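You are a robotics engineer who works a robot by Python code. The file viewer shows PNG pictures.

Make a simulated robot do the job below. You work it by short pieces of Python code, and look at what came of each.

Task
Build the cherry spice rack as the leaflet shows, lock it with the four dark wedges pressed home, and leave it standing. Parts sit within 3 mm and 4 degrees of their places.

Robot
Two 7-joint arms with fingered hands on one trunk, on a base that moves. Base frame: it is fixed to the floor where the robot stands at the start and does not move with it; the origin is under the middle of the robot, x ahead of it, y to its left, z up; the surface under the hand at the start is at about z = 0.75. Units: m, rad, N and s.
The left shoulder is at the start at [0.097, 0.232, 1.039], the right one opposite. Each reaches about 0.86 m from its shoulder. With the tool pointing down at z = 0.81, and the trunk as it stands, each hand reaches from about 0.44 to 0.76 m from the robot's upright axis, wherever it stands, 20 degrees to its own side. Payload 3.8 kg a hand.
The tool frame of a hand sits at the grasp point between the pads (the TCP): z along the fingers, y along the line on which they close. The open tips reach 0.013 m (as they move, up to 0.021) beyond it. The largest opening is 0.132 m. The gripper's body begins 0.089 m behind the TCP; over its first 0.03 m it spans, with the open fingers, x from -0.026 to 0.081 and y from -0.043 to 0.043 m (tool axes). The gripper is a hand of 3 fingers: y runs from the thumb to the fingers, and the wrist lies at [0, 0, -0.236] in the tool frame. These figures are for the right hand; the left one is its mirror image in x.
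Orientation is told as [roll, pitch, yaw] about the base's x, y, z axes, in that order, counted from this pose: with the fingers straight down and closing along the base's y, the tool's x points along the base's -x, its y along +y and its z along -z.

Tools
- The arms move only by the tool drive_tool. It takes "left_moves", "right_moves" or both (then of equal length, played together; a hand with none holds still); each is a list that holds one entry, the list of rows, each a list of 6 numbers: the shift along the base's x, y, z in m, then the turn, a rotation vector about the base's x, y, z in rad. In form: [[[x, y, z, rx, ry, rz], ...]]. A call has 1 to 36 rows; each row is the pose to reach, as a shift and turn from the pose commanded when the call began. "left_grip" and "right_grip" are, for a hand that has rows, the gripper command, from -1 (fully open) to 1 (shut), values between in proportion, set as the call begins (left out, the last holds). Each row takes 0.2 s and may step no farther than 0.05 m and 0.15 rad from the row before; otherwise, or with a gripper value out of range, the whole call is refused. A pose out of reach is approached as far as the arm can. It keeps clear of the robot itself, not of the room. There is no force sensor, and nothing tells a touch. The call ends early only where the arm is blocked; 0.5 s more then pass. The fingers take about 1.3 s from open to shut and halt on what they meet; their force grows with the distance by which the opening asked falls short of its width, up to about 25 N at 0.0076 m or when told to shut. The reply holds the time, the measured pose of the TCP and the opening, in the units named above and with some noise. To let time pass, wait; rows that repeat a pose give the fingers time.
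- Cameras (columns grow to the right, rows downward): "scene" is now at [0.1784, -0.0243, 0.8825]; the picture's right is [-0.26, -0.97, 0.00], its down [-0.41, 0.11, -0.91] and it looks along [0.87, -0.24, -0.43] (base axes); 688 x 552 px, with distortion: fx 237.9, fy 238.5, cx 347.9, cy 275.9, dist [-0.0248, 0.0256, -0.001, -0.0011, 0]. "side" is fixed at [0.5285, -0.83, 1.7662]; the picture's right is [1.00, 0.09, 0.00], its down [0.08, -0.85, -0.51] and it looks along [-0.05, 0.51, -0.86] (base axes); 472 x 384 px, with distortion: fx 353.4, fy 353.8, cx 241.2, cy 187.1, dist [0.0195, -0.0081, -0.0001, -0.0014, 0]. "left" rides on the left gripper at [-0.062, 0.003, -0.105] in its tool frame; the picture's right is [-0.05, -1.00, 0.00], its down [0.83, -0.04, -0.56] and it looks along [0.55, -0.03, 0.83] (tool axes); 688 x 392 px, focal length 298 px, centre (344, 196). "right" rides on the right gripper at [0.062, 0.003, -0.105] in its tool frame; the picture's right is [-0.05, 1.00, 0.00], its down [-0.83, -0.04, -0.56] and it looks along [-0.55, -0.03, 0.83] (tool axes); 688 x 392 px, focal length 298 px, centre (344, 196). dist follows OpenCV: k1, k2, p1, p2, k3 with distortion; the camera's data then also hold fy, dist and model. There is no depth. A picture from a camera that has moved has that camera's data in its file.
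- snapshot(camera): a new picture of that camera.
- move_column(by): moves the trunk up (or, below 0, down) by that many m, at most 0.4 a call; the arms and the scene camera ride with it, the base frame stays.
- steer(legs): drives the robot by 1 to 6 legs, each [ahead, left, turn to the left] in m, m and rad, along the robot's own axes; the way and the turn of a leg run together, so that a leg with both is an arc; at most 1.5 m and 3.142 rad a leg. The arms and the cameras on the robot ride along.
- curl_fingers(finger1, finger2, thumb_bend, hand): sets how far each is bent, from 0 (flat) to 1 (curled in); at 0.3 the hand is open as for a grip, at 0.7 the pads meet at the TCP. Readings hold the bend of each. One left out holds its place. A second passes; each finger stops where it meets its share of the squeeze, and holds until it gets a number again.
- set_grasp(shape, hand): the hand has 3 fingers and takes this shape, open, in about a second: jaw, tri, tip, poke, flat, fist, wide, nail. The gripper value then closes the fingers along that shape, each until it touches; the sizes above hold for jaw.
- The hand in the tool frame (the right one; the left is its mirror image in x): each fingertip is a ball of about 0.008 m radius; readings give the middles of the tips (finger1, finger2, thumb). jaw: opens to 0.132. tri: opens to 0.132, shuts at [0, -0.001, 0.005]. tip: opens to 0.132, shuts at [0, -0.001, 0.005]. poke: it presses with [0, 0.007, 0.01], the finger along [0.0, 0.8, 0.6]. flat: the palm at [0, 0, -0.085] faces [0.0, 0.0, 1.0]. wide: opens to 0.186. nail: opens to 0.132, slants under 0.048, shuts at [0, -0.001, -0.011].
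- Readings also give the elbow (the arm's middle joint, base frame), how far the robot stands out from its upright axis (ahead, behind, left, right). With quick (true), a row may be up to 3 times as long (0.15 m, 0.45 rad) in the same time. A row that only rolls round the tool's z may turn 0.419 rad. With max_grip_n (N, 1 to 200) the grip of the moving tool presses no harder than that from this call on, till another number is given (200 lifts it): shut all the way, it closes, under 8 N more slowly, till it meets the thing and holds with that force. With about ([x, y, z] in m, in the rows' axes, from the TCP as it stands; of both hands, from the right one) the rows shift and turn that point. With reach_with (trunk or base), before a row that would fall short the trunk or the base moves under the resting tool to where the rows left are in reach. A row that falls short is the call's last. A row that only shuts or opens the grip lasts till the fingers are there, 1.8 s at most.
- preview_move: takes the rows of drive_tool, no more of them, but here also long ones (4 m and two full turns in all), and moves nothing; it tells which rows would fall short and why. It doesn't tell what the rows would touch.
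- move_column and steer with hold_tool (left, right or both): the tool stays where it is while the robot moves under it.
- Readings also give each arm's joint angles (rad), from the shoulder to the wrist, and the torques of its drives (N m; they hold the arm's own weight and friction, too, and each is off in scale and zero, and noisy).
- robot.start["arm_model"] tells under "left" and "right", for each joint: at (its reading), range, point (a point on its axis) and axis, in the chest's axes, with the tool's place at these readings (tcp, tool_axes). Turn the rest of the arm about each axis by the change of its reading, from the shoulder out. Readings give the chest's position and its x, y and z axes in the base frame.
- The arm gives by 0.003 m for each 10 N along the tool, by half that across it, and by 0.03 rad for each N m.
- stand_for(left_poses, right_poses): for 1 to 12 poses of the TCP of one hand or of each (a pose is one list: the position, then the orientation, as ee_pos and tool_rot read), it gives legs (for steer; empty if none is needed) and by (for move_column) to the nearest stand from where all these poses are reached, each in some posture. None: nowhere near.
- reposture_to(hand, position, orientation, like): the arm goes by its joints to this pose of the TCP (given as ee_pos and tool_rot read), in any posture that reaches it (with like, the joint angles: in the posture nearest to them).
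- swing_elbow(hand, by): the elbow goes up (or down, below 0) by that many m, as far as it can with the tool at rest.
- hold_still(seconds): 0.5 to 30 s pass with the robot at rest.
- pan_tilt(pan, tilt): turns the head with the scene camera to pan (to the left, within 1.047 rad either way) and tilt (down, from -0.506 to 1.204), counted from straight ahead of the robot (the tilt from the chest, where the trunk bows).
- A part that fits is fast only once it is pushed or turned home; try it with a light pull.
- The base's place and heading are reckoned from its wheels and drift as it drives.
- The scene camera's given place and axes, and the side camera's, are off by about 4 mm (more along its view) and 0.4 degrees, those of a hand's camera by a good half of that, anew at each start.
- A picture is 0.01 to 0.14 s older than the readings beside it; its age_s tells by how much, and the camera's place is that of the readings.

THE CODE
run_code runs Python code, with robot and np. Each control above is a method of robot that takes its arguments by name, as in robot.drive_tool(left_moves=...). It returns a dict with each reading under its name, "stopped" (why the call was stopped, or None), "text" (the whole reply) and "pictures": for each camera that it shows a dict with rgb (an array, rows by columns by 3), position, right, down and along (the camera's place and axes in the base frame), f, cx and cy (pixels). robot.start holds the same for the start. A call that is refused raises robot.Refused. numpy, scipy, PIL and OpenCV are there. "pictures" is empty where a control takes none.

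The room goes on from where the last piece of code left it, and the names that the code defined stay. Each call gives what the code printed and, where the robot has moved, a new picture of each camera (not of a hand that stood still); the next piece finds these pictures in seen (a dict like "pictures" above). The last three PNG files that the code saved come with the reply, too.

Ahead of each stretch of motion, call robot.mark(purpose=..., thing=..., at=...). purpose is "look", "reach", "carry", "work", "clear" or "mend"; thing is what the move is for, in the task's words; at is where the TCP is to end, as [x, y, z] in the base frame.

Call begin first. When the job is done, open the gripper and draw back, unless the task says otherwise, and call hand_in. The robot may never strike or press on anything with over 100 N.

Request:
begin()

```text
The code runs in /workdir/runs/start0.
time_s: 0.0
left_ee_pos: [0.3689, -0.0433, 0.9563]
left_tool_rot: [0.002, 0.0, 0.001]
left_grip_width: 0.1319
left_shape: jaw
left_bend: [0.3, 0.3, 0.3]
left_fingertips: [[-0.0114, 0.0747, 0.0053], [0.0119, 0.0737, 0.0049], [-0.0003, -0.0753, 0.0031]]
left_joint angles: [2.505, 0.709, -1.325, 1.868, -1.112, 1.569, 0.15]
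left_joint torques: [13.44, 3.63, 5.97, -2.15, -0.04, -0.04, 0.0]
left_elbow: [0.3882, 0.2557, 1.1782]
right_ee_pos: [0.2772, -0.424, 1.0628]
right_tool_rot: [-0.002, 0.001, 0.0]
right_grip_width: 0.1319
right_shape: jaw
right_bend: [0.3, 0.3, 0.3]
right_fingertips: [[0.0123, 0.0744, 0.0054], [-0.0127, 0.0746, 0.0054], [0.0002, -0.0753, 0.0045]]
right_joint angles: [1.538, 2.499, -0.565, 2.016, -0.77, 1.82, 1.862]
right_joint torques: [0.82, 5.61, 3.29, -3.38, 0.02, 0.1, 0.02]
right_elbow: [0.0002, -0.4876, 1.2039]
trunk travel left (down, up): [-0.325, 0.157]
robot x, y, heading: [-0.0002, -0.0002, -0.003]
stands out: [0.457, 0.283, 0.315, 0.561]
chest position: [0.0492, 0.0014, 1.0248]
chest axes: [[0.8578, 0.0, -0.514], [0.0, 1.0, 0.0], [0.514, 0.0, 0.8578]]
head pan, tilt: [-0.264, 0.44]
at 0 s; pictures: scene, right, left, side
```

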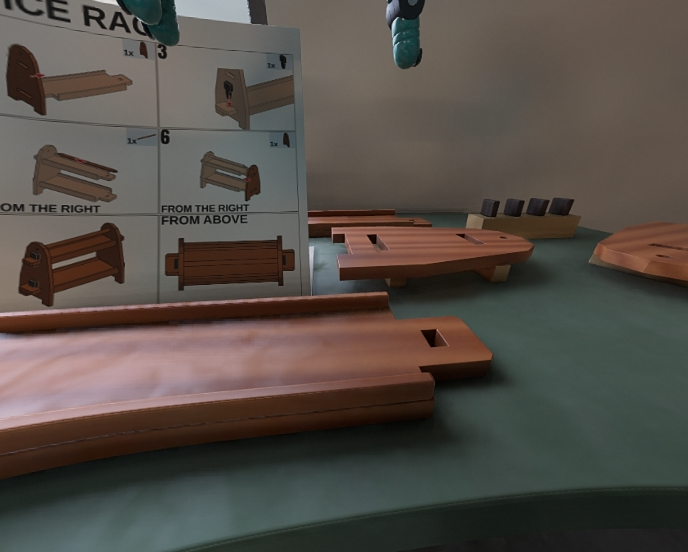

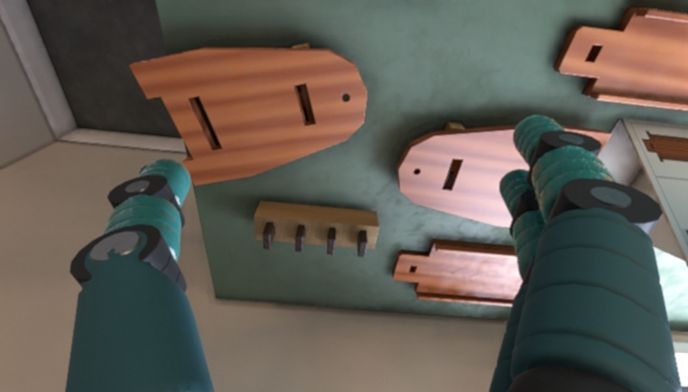

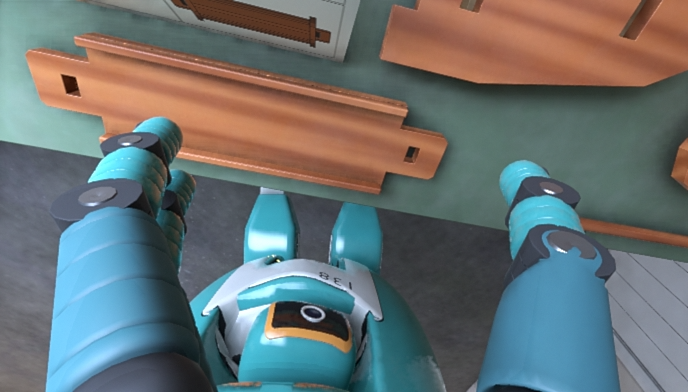

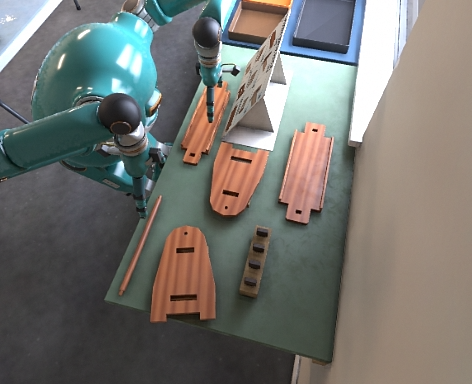

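```python
import numpy as np, cv2, json
from PIL import Image
s=robot.start
print(s.keys())
for k,v in s['pictures'].items():
    print(k,{a:(b if a!='rgb' else b.shape) for a,b in v.items()})
print(json.dumps(s['arm_model'],default=lambda x:np.array(x).tolist()))
def save(name,rgb,sc=2,crop=None):
    im=rgb
    if crop is not None:
        x0,y0,x1,y1=crop; im=im[y0:y1,x0:x1]
    im=cv2.resize(np.ascontiguousarray(im),None,fx=sc,fy=sc,interpolation=cv2.INTER_CUBIC)
    Image.fromarray(im).save(name)
P0=s['pictures']
save('a.png',P0['scene']['rgb'],4,(0,0,320,320))
save('b.png',P0['side']['rgb'],4,(90,0,400,380))
```

```text
dict_keys(['stopped', 'text', 'time_s', 'left_ee_pos', 'left_tool_rot', 'left_grip_width', 'left_shape', 'left_bend', 'left_fingertips', 'left_joint angles', 'left_joint torques', 'left_elbow', 'right_ee_pos', 'right_tool_rot', 'right_grip_width', 'right_shape', 'right_bend', 'right_fingertips', 'right_joint angles', 'right_joint torques', 'right_elbow', 'trunk travel left (down, up)', 'robot x, y, heading', 'stands out', 'chest position', 'chest axes', 'head pan, tilt', 'pictures', 'arm_model'])
scene {'position': array([ 0.1784, -0.0243,  0.8825]), 'right': array([-0.2611, -0.9653,  0.    ]), 'down': array([-0.4106,  0.111 , -0.905 ]), 'along': array([ 0.8737, -0.2363, -0.4253]), 'f': 237.9, 'cx': 347.9, 'cy': 275.9, 'fy': 238.5, 'dist': array([-0.0248,  0.0256, -0.001 , -0.0011,  0.    ]), 'model': 'radial', 'age_s': 0.09, 'rgb': (552, 688, 3)}
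right {'position': array([ 0.2154, -0.4209,  1.1676]), 'right': array([ 0.0524,  0.9986, -0.0017]), 'down': array([ 0.8301, -0.0426,  0.5559]), 'along': array([ 0.5551, -0.0305, -0.8312]), 'f': 298.4, 'cx': 344.0, 'cy': 196.0, 'age_s': 0.113, 'rgb': (392, 688, 3)}
left {'position': array([ 0.4307, -0.0391,  1.0607]), 'right': array([ 0.0529, -0.9986,  0.0021]), 'down': array([-0.8302, -0.0429,  0.5558]), 'along': array([-0.555 , -0.0312, -0.8313]), 'f': 298.4, 'cx': 344.0, 'cy': 196.0, 'age_s': 0.093, 'rgb': (392, 688, 3)}
side {'position': array([ 0.5285, -0.83  ,  1.7662]), 'right': array([0.9958, 0.092 , 0.    ]), 'down': array([ 0.0789, -0.8542, -0.514 ]), 'along': array([-0.0473,  0.5118, -0.8578]), 'f': 353.4, 'cx': 241.2, 'cy': 187.1, 'fy': 353.8, 'dist': array([ 0.0195, -0.0081, -0.0001, -0.0014,  0.    ]), 'model': 'radial', 'age_s': 0.115, 'rgb': (384, 472, 3)}
{"left": {"at": [2.50455, 0.70825, -1.32523, 1.86698, -1.11125, 1.56975, 0.15027], "range": [[-1.15192, 2.96706], [-0.40143, 2.56563], [-2.56563, 2.56563], [0.03491, 2.51327], [-2.86234, 2.86234], [-2.00713, 2.00713], [-3.00197, 3.00197]], "point": [[0.02, 0.1739, 0.0], [0.0321, 0.232, 0.0352], [0.0849, 0.2476, 0.1147], [0.2092, 0.2549, 0.3053], [0.2128, 0.1568, 0.3227], [0.187, -0.0434, 0.3072], [0.2153, -0.0434, 0.26]], "axis": [[0.0, -0.9553, -0.2955], [-0.8038, -0.1758, 0.5683], [-0.546, -0.1612, -0.8221], [0.8371, -0.0656, -0.5431], [0.1272, 0.9889, 0.0766], [0.8481, -0.1485, 0.5086], [-0.5142, 0.0007, 0.8577]], "slides": [false, false, false, false, false, false, false], "tcp": [0.3086, -0.0435, 0.1045], "tool_axes": [[-0.8577, -0.0013, -0.5142], [-0.0007, 1.0, -0.0013], [0.5142, -0.0007, -0.8577]]}, "right": {"at": [1.53798, 2.49966, -0.56514, 2.01586, -0.76882, 1.82073, 1.86262], "range": [[-1.15192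, 2.96706], [-0.40143, 2.56563], [-2.56563, 2.56563], [0.03491, 2.51327], [-2.86234, 2.86234], [-2.00713, 2.00713], [-3.00197, 3.00197]], "point": [[0.02, -0.1739, 0.0], [0.0404, -0.2371, 0.0188], [-0.0165, -0.3113, 0.0437], [-0.1355, -0.486, 0.128], [-0.0817, -0.4805, 0.2118], [0.0536, -0.4239, 0.3512], [0.0819, -0.4239, 0.304]], "axis": [[0.0, -0.9553, 0.2955], [-0.0327, -0.2954, -0.9548], [-0.5879, -0.7669, 0.2574], [-0.6651, 0.6394, 0.3859], [0.6687, 0.2799, 0.6888], [-0.2468, 0.9575, -0.1494], [0.5142, -0.0013, -0.8577]], "slides": [false, false, false, false, false, false, false], "tcp": [0.1752, -0.4242, 0.1485], "tool_axes": [[-0.8577, -0.0008, -0.5142], [0.0, 1.0, -0.0015], [0.5142, -0.0013, -0.8577]]}}
at 0 s; pictures: a.png, b.png
```

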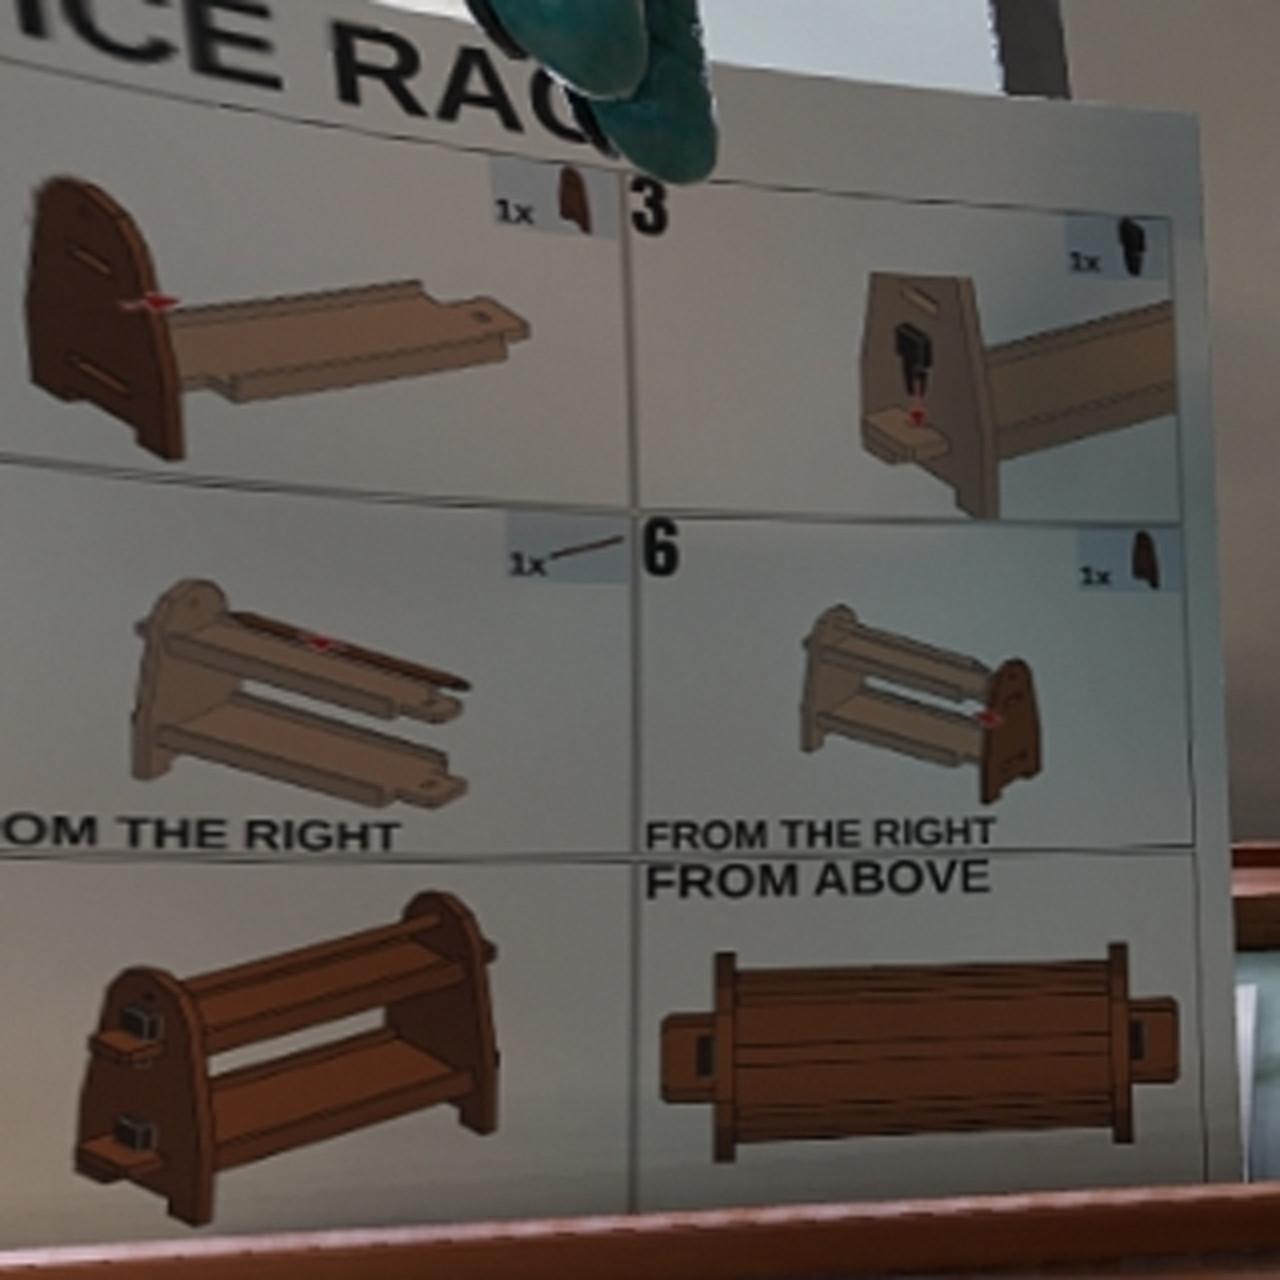

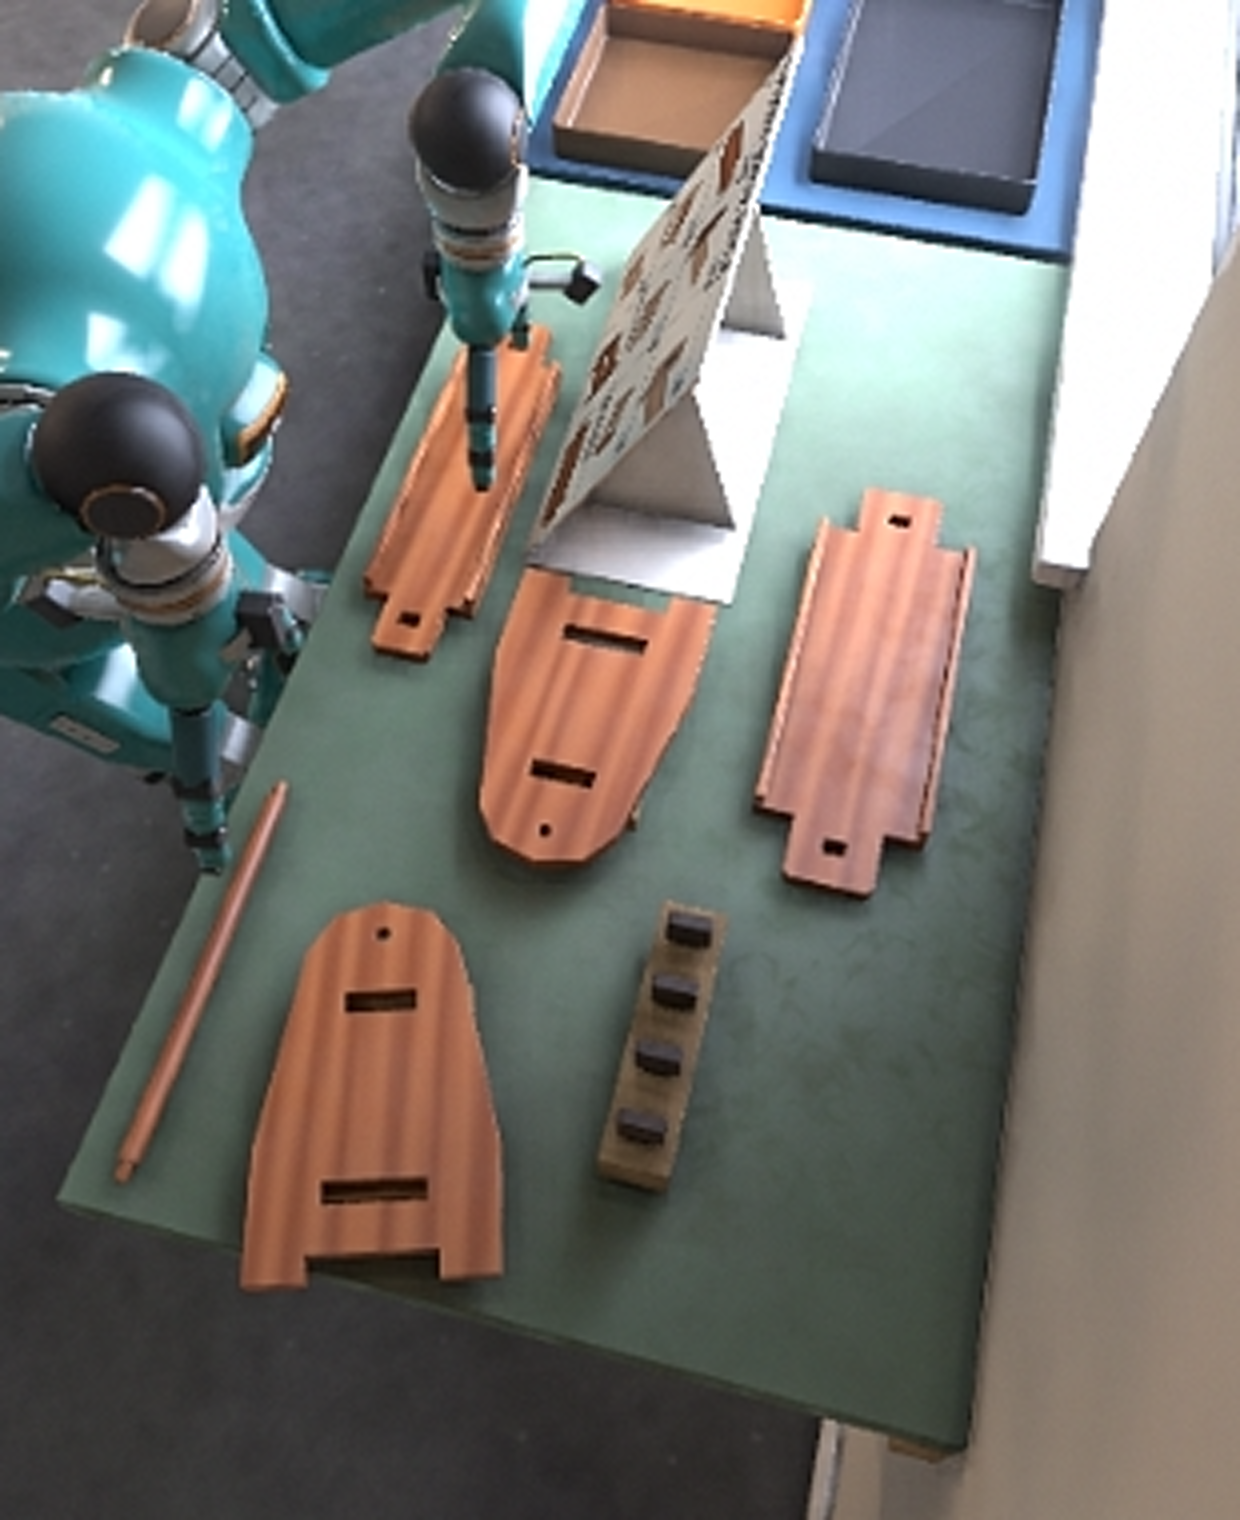

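```python
robot.mark(purpose="look",thing="leaflet",at=[0.3689,-0.0433,0.9563])
r=robot.pan_tilt(pan=0.35,tilt=0.15)
print(r['text'])
L1=robot.snapshot(camera='scene')['pictures']['scene']
save('a.png',L1['rgb'],2)
```

```text
time_s: 1.4
left_ee_pos: [0.3689, -0.0433, 0.9563]
left_tool_rot: [0.002, 0.0, 0.001]
left_grip_width: 0.1319
left_shape: jaw
left_bend: [0.3, 0.3, 0.3]
left_fingertips: [[-0.0114, 0.0747, 0.0053], [0.0119, 0.0737, 0.0049], [-0.0003, -0.0753, 0.0031]]
left_joint angles: [2.505, 0.709, -1.325, 1.868, -1.112, 1.569, 0.15]
left_joint torques: [13.3, 3.47, 6.06, -2.43, -0.04, -0.04, 0.0]
left_elbow: [0.3882, 0.2557, 1.1782]
right_ee_pos: [0.2773, -0.424, 1.0628]
right_tool_rot: [-0.002, 0.001, 0.0]
right_grip_width: 0.1319
right_shape: jaw
right_bend: [0.3, 0.3, 0.3]
right_fingertips: [[0.0123, 0.0744, 0.0054], [-0.0127, 0.0746, 0.0054], [0.0002, -0.0753, 0.0045]]
right_joint angles: [1.538, 2.499, -0.565, 2.016, -0.77, 1.82, 1.862]
right_joint torques: [0.69, 5.89, 3.29, -3.37, 0.0, 0.09, -0.01]
right_elbow: [0.0002, -0.4876, 1.2039]
trunk travel left (down, up): [-0.325, 0.157]
robot x, y, heading: [-0.0002, -0.0002, -0.003]
stands out: [0.457, 0.283, 0.315, 0.561]
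chest position: [0.0492, 0.0014, 1.0248]
chest axes: [[0.8578, 0.0, -0.5141], [0.0, 1.0, 0.0], [0.5141, 0.0, 0.8578]]
head pan, tilt: [0.353, 0.152]
at 1 s; pictures: scene, side, a.png
```

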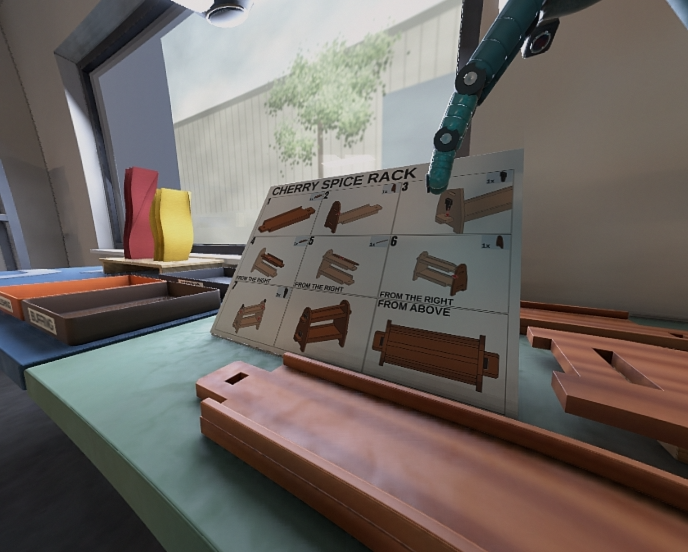

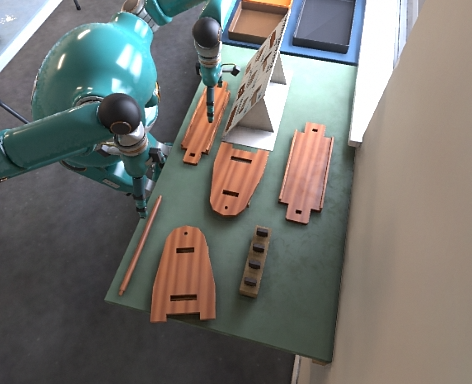

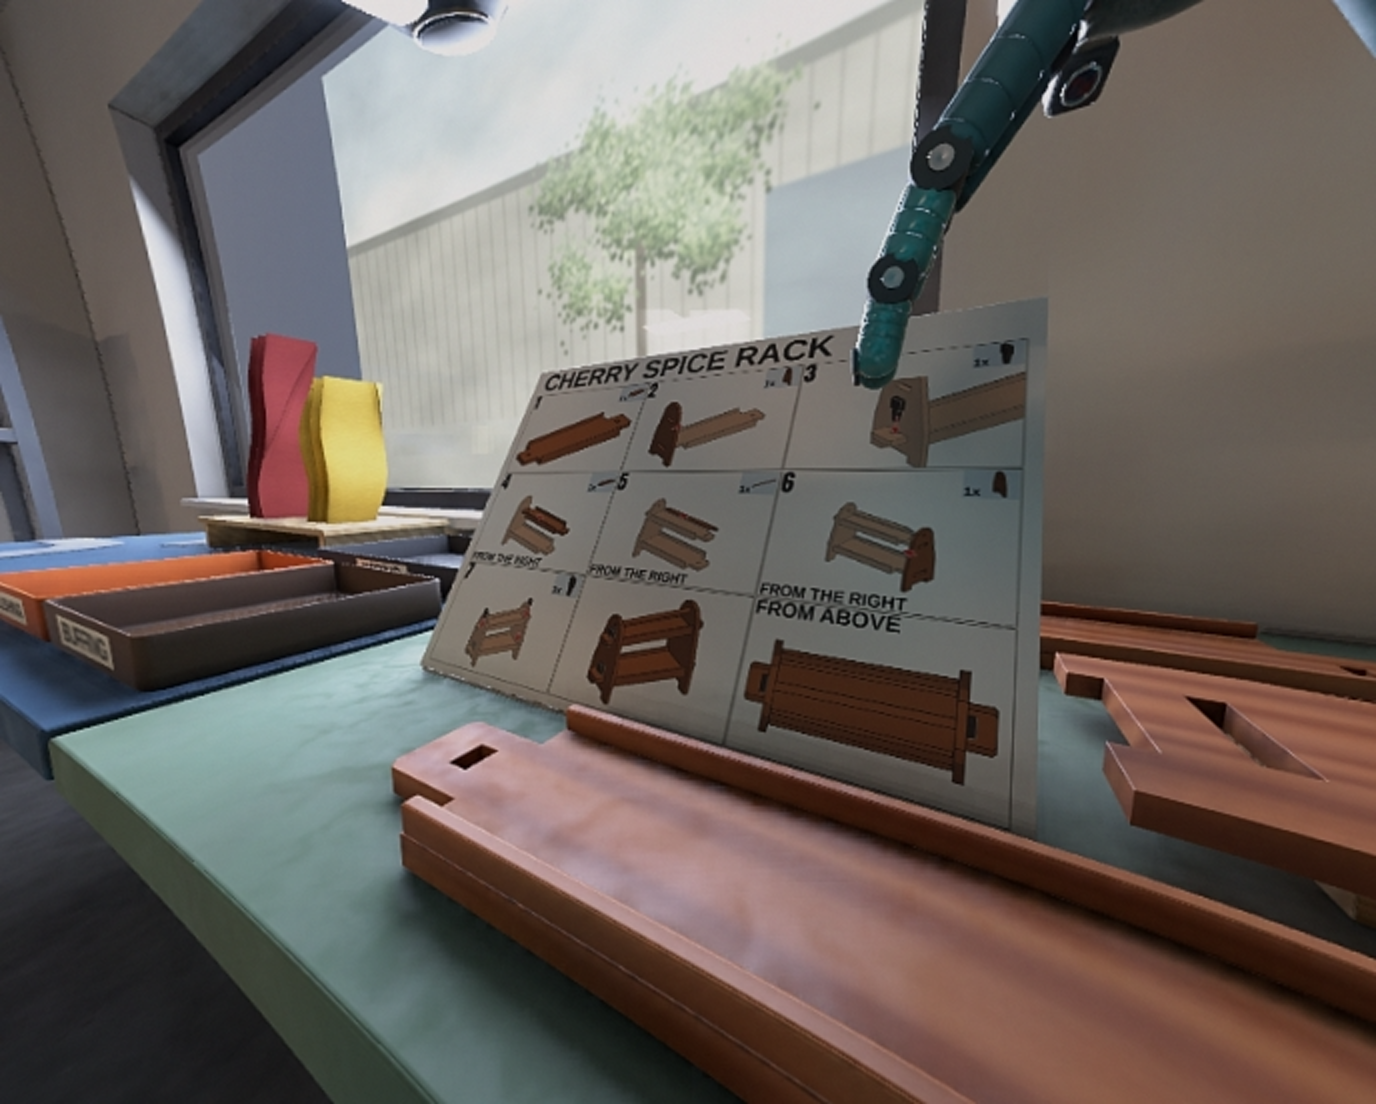

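```python
def avg(cam,n=8):
    ps=[robot.snapshot(camera=cam)['pictures'][cam] for i in range(n)]
    p=dict(ps[-1]); p['rgb']=np.mean([q['rgb'].astype(np.float32) for q in ps],0).round().astype(np.uint8)
    return p
L1=avg('scene',8)
src=np.float32([[540,372],[1047,297],[1037,850],[420,668]])/2
W,H=1600,1150
M=cv2.getPerspectiveTransform(src,np.float32([[0,0],[W,0],[W,H],[0,H]]))
im=cv2.warpPerspective(L1['rgb'],M,(W,H),flags=cv2.INTER_CUBIC)
im=np.clip(im.astype(float)*1.7,0,255).astype(np.uint8)
Image.fromarray(im).save('a.png')
S0=avg('side',12)
save('b.png',S0['rgb'],6,(100,100,350,340))
```

```text
at 1 s; pictures: a.png, b.png
```

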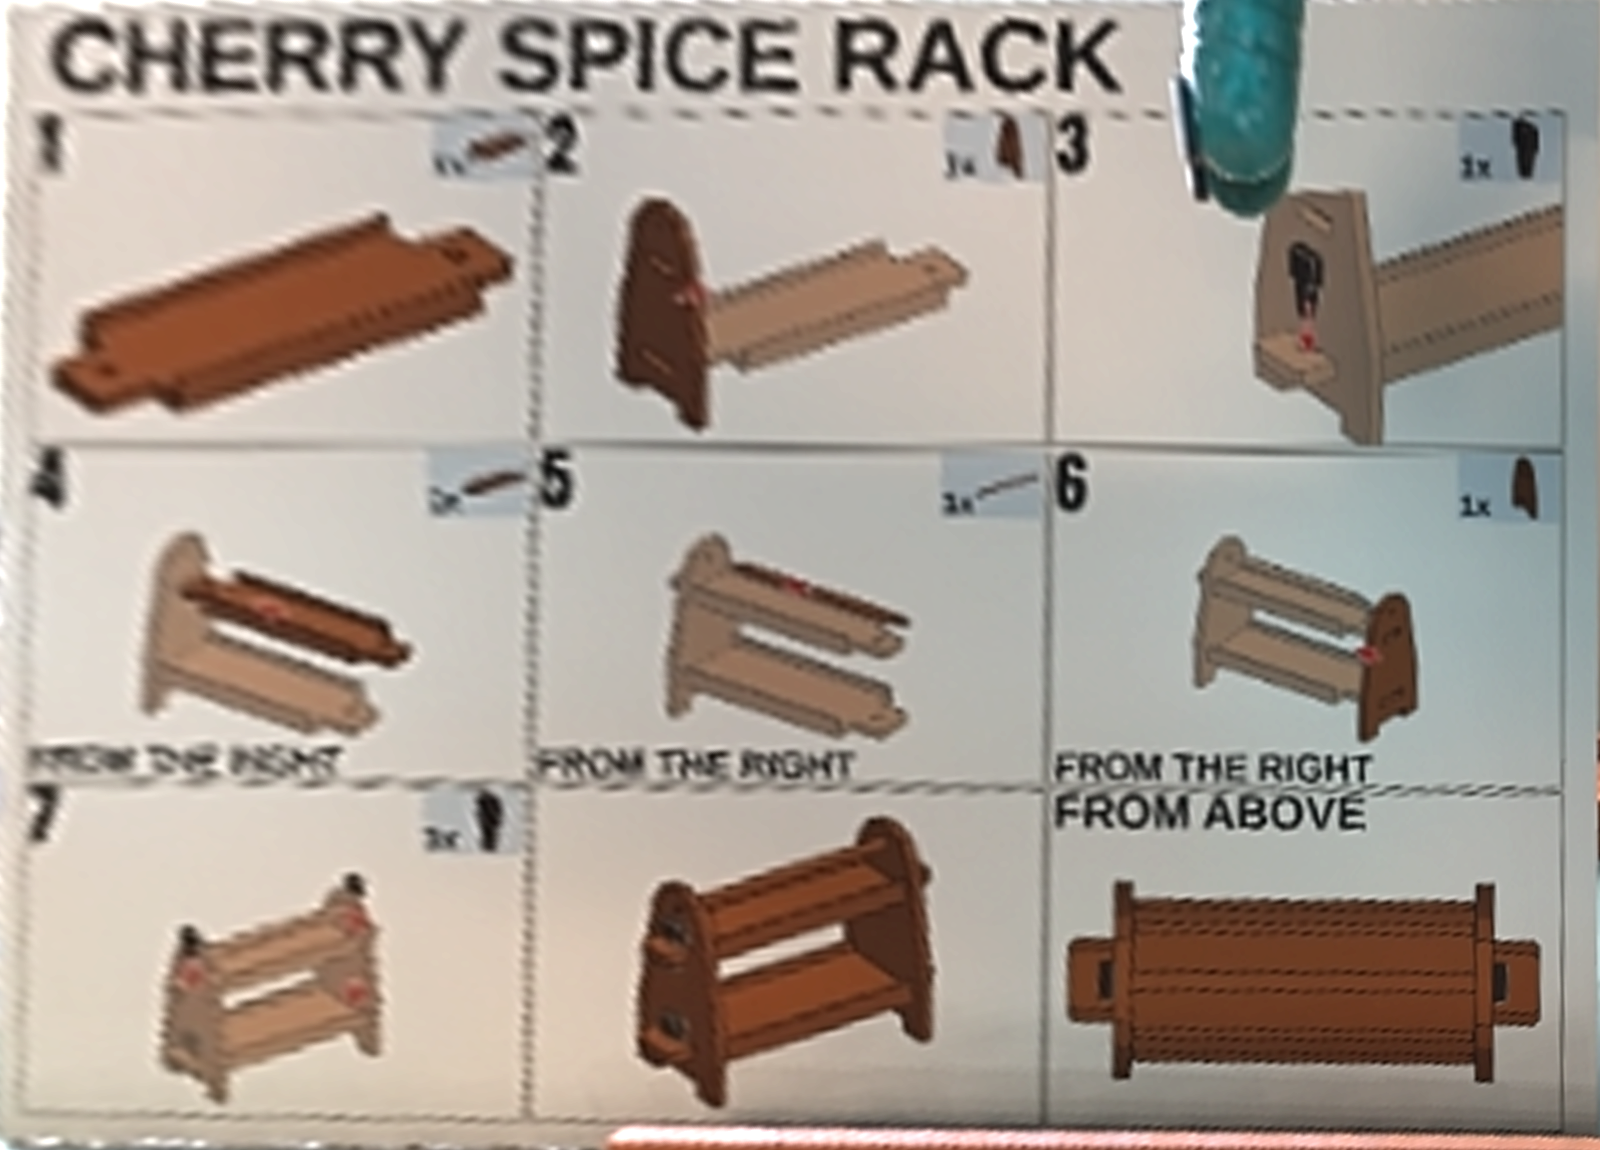

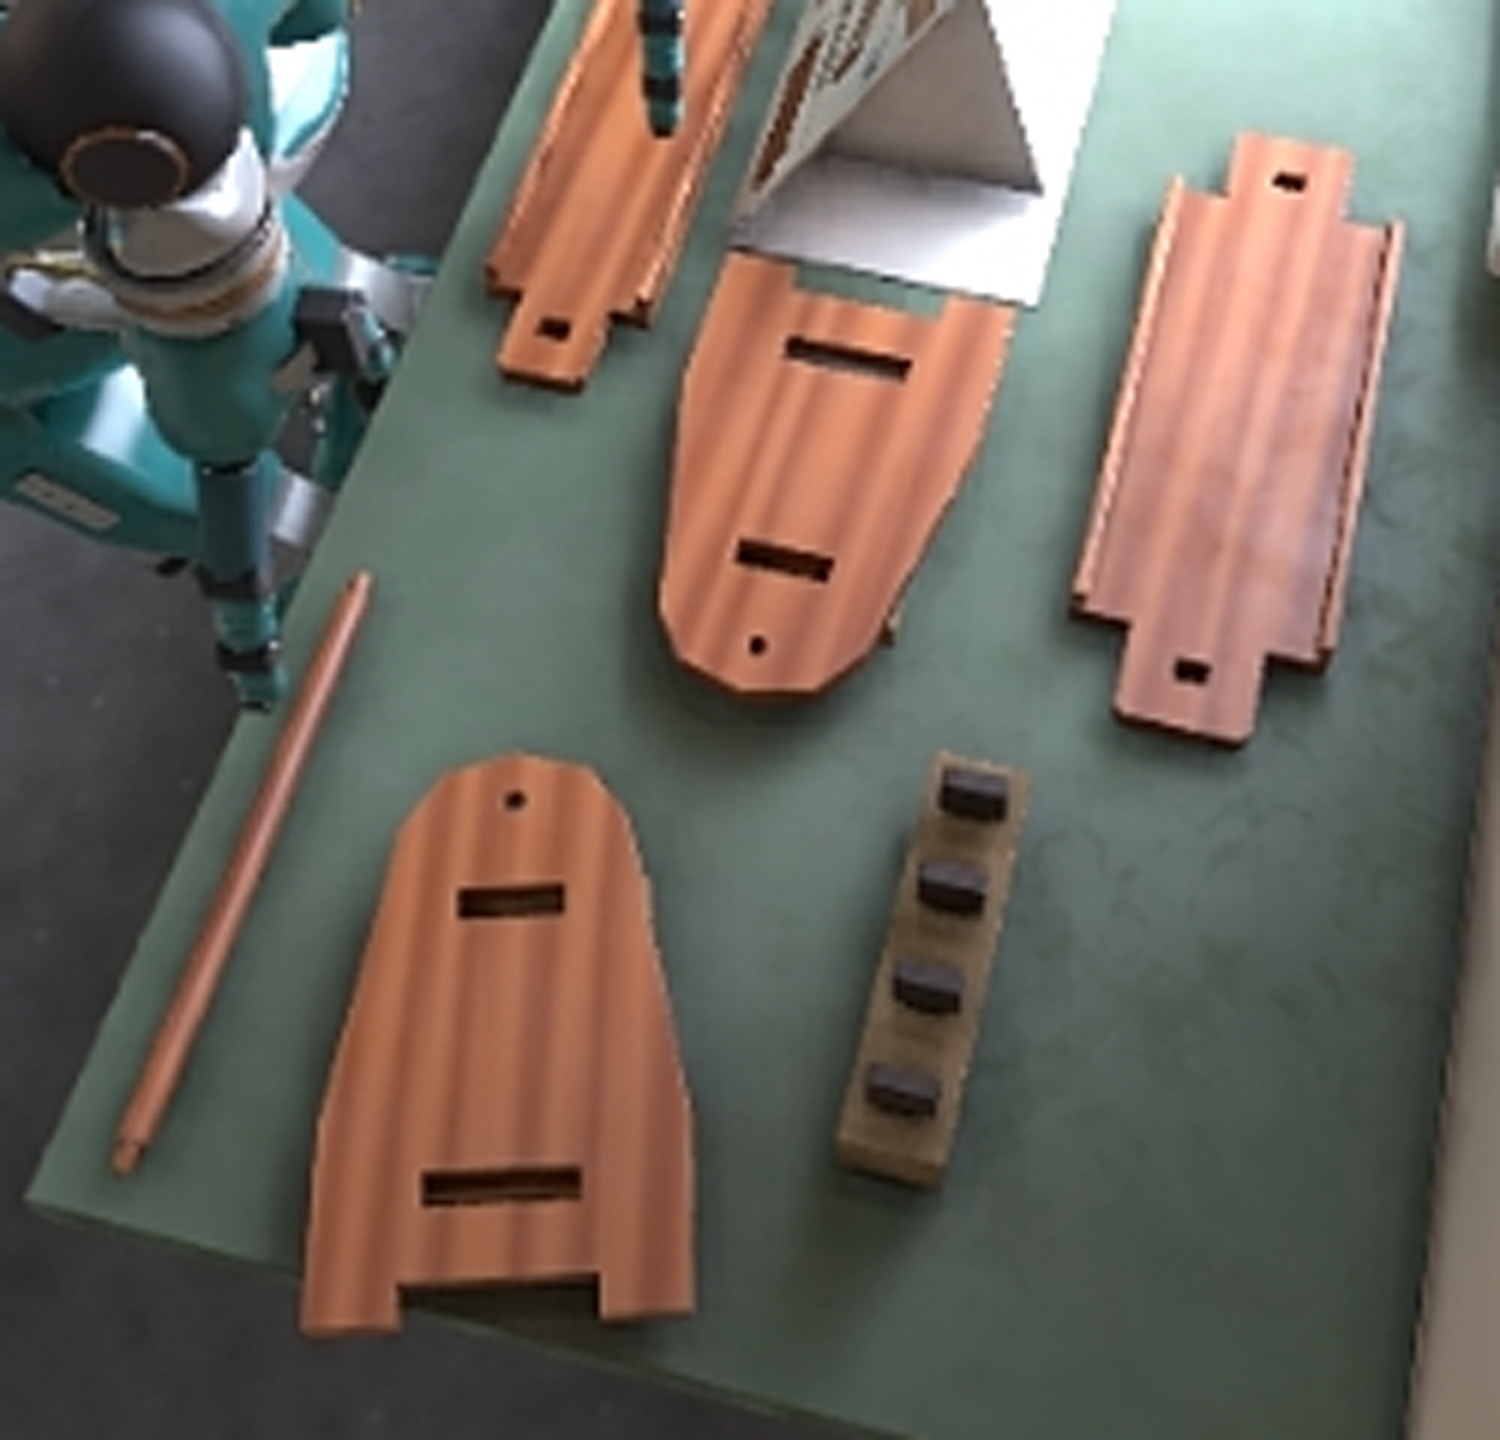

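```python
from scipy.spatial.transform import Rotation as Rot
from scipy.optimize import least_squares
np.set_printoptions(precision=4,suppress=True,linewidth=160)
def camR(p):
    R=np.array([p['right'],p['down'],p['along']],float)
    u,_,vt=np.linalg.svd(R); return u@vt
def Kd(p):
    K=np.array([[p['f'],0,p['cx']],[0,p.get('fy',p['f']),p['cy']],[0,0,1]],float)
    return K,np.array(p.get('dist',np.zeros(5)),float)
def proj(p,X):
    X=np.atleast_2d(np.array(X,float)); c=(X-p['position'])@camR(p).T
    K,d=Kd(p); z=np.where(c[:,2]<1e-4,1e-4,c[:,2]); x=c[:,0]/z; y=c[:,1]/z; r2=x*x+y*y
    k=1+d[0]*r2+d[1]*r2*r2+d[4]*r2**3
    xd=x*k+2*d[2]*x*y+d[3]*(r2+2*x*x); yd=y*k+d[2]*(r2+2*y*y)+2*d[3]*x*y
    return np.c_[K[0,0]*xd+K[0,2],K[1,1]*yd+K[1,2]]
def ray(p,uv):
    K,d=Kd(p); uv=np.array(uv,float).reshape(-1,1,2)
    n=cv2.undistortPointsIter(uv,K,d,None,None,(3,50,1e-9)).reshape(-1,2)
    v=np.c_[n,np.ones(len(n))]@camR(p); return v/np.linalg.norm(v,axis=1,keepdims=True)
def onz(p,uv,z):
    v=ray(p,uv); t=(z-p['position'][2])/v[:,2]; return p['position']+v*t[:,None]
def tri(obs):
    A=np.zeros((3,3));b=np.zeros(3)
    for p,uv in obs:
        v=ray(p,uv)[0];Mx=np.eye(3)-np.outer(v,v);A+=Mx;b+=Mx@p['position']
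    X=np.linalg.solve(A,b)
    return X,[np.round(proj(p,X)[0]-np.array(uv),1) for p,uv in obs]
def ortho(p,z,x0,x1,y0,y1,res=0.0005,grid=0.05,name=None,gain=1.0):
    # picture: up = +x, left = +y
    xs=np.arange(x1,x0,-res); ys=np.arange(y1,y0,-res)
    Y,X=np.meshgrid(ys,xs); uv=proj(p,np.c_[X.ravel(),Y.ravel(),np.full(X.size,z)]).astype(np.float32)
    im=cv2.remap(p['rgb'],uv[:,0].reshape(X.shape),uv[:,1].reshape(X.shape),cv2.INTER_CUBIC)
    im=np.ascontiguousarray(np.clip(im*gain,0,255).astype(np.uint8))
    if grid:
        for gx in np.arange(np.ceil(x0/grid)*grid,x1,grid):
            r=int(round((x1-gx)/res)); ov=im.copy(); cv2.line(ov,(0,r),(im.shape[1],r),(255,255,0),1); im=cv2.addWeighted(ov,0.4,im,0.6,0); cv2.putText(im,'%.2f'%gx,(2,r-2),0,0.45,(255,255,0),1)
        for gy in np.arange(np.ceil(y0/grid)*grid,y1,grid):
            c=int(round((y1-gy)/res)); ov=im.copy(); cv2.line(ov,(c,0),(c,im.shape[0]),(255,255,0),1); im=cv2.addWeighted(ov,0.4,im,0.6,0); cv2.putText(im,'%.2f'%gy,(c+2,12),0,0.45,(255,255,0),1)
    if name: Image.fromarray(im).save(name)
    return im
def zoom(p,crop,sc,name,step=10,gain=1.0,lines=None,pts=None):
    x0,y0,x1,y1=crop
    im=cv2.resize(np.ascontiguousarray(p['rgb'][y0:y1,x0:x1]),None,fx=sc,fy=sc,interpolation=cv2.INTER_CUBIC)
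    im=np.ascontiguousarray(np.clip(im*float(gain),0,255).astype(np.uint8))
    f=lambda u:((np.array(u,float)-[x0,y0]+0.5)*sc-0.5)
    if step:
        for u in range(int(np.ceil(x0/step)*step),x1,step):
            c=int(round(f([u,0])[0])); cv2.line(im,(c,0),(c,8),(255,255,0),1); cv2.putText(im,str(u),(c-12,20),0,0.4,(255,255,0),1)
        for v in range(int(np.ceil(y0/step)*step),y1,step):
            r=int(round(f([0,v])[1])); cv2.line(im,(0,r),(8,r),(255,255,0),1); cv2.putText(im,str(v),(10,r+4),0,0.4,(255,255,0),1)
    if lines:
        for ln,col in lines:
            ln=np.array(ln,float); d=[]
            for a,b in zip(ln[:-1],ln[1:]): d+= [a+(b-a)*t for t in np.linspace(0,1,8)]
            d=np.array(d)
            if (((d-p['position'])@camR(p)[2])<0.01).any(): continue
            q=f(proj(p,d)); 
            if np.abs(q).max()>2e4: continue
            cv2.polylines(im,[np.round(q*16).astype(np.int32)],False,col,1,cv2.LINE_AA,4)
    if pts is not None:
        for q in f(proj(p,pts)): cv2.drawMarker(im,(int(round(q[0])),int(round(q[1]))),(255,0,255),0,10,1)
    if name: Image.fromarray(im).save(name)
    return im
R0=avg('right',8); Lf0=avg('left',8)
ortho(S0,0.765,0.15,0.85,-0.8,0.4,res=0.00075,name='a.png')
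ortho(R0,0.785,0.15,0.85,-0.8,0.0,res=0.0006,name='b.png')
ortho(Lf0,0.765,0.2,0.5,-0.45,0.25,res=0.0005,name='c.png')
```

```text
at 1 s; pictures: a.png, b.png, c.png
```

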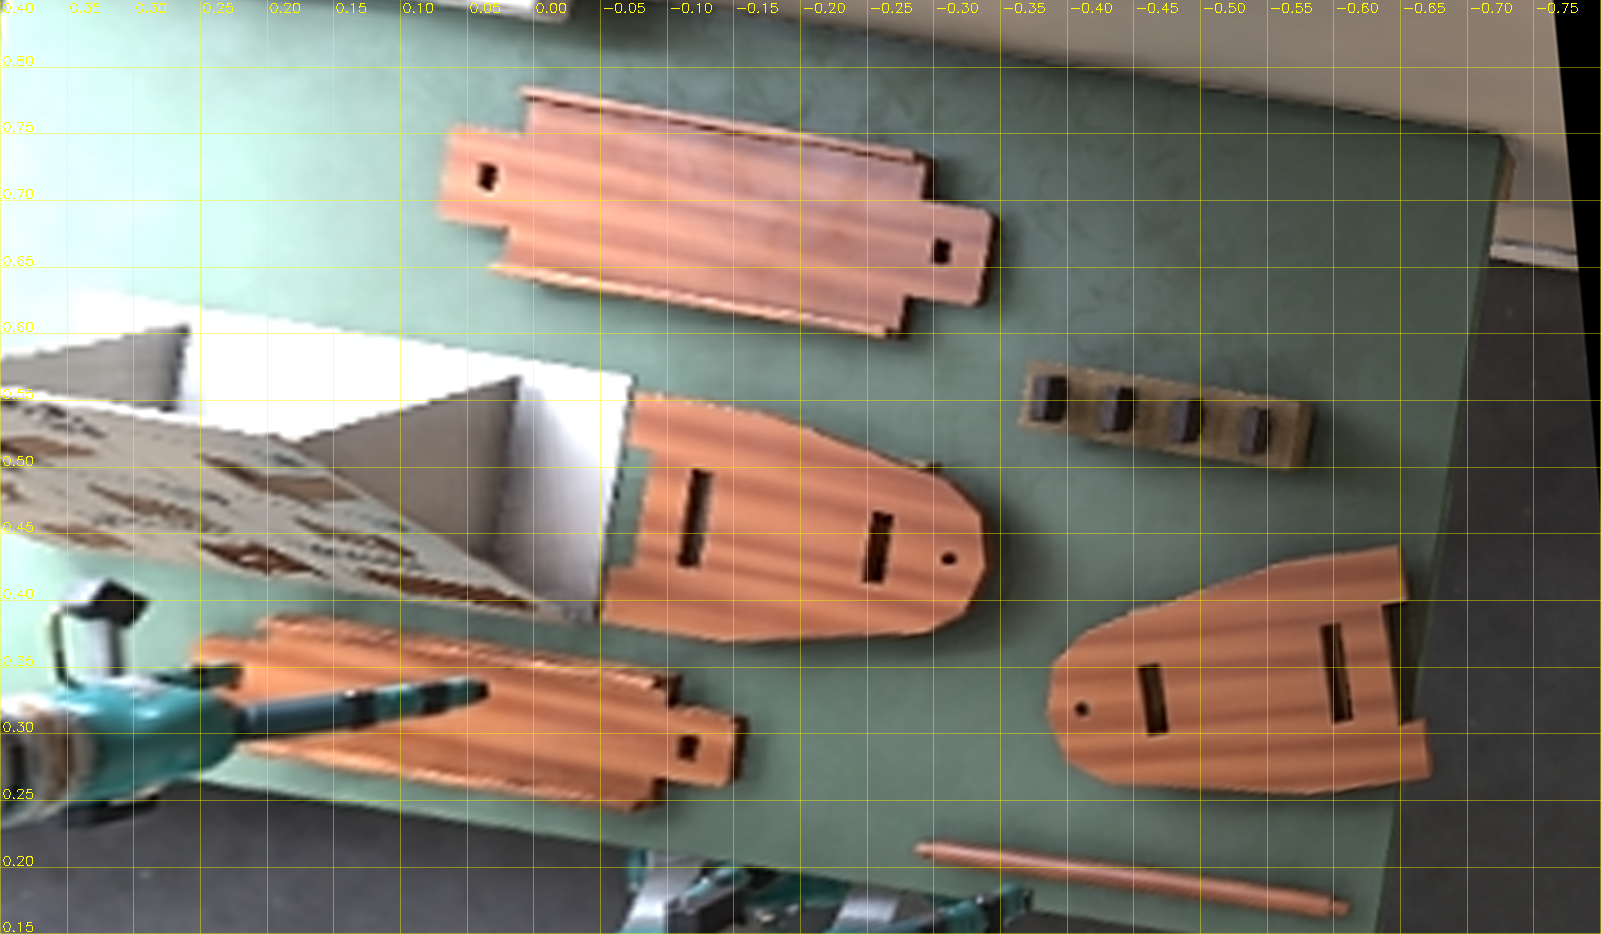

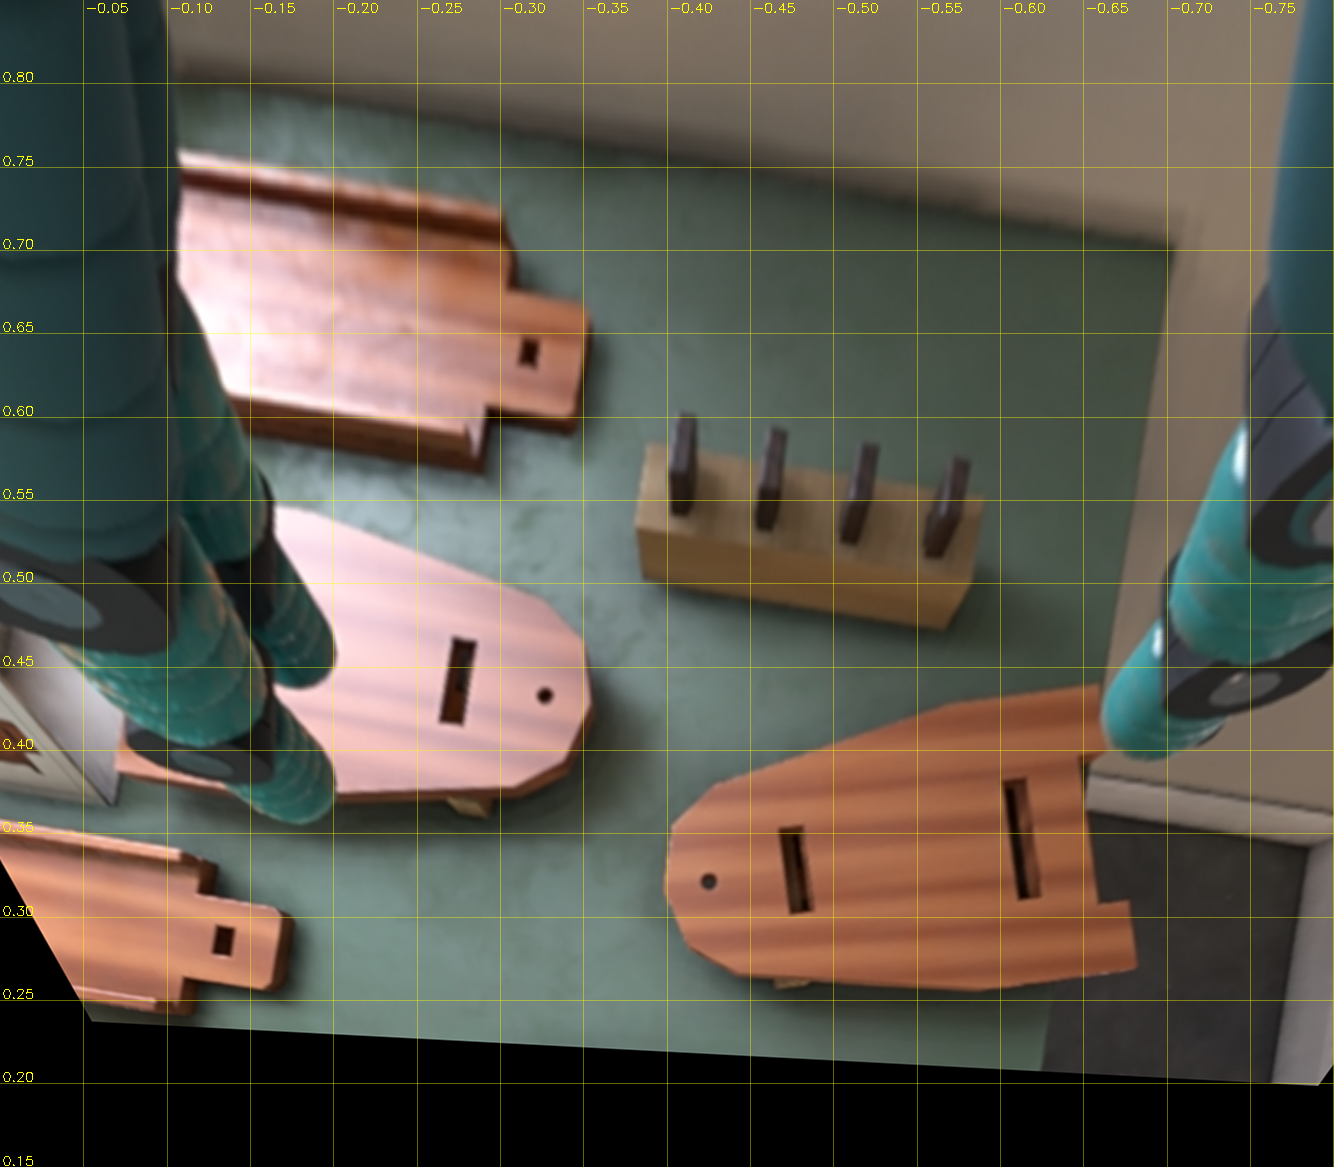

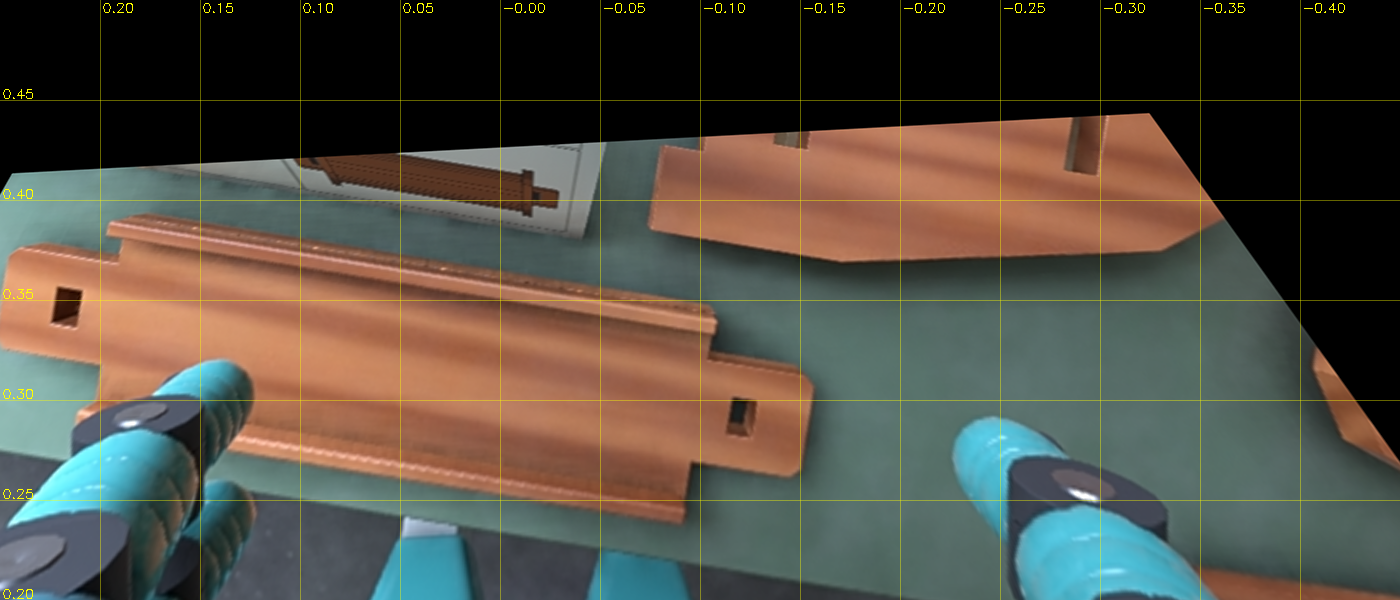

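```python
robot.mark(purpose="look",thing="sides, rod and wedges",at=[0.3689,-0.0433,0.9563])
r=robot.pan_tilt(pan=-0.9,tilt=0.35)
C2=avg('scene',10)
zoom(C2,(0,150,688,450),2.3,'a.png',step=20,gain=1.5)
zoom(P0['scene'],(290,185,600,300),5,'b.png',gain=1.5)
zoom(R0,(240,185,400,275),9,'c.png',gain=1.5);
```

```text
at 3 s; pictures: scene, side, a.png, b.png, c.png
```

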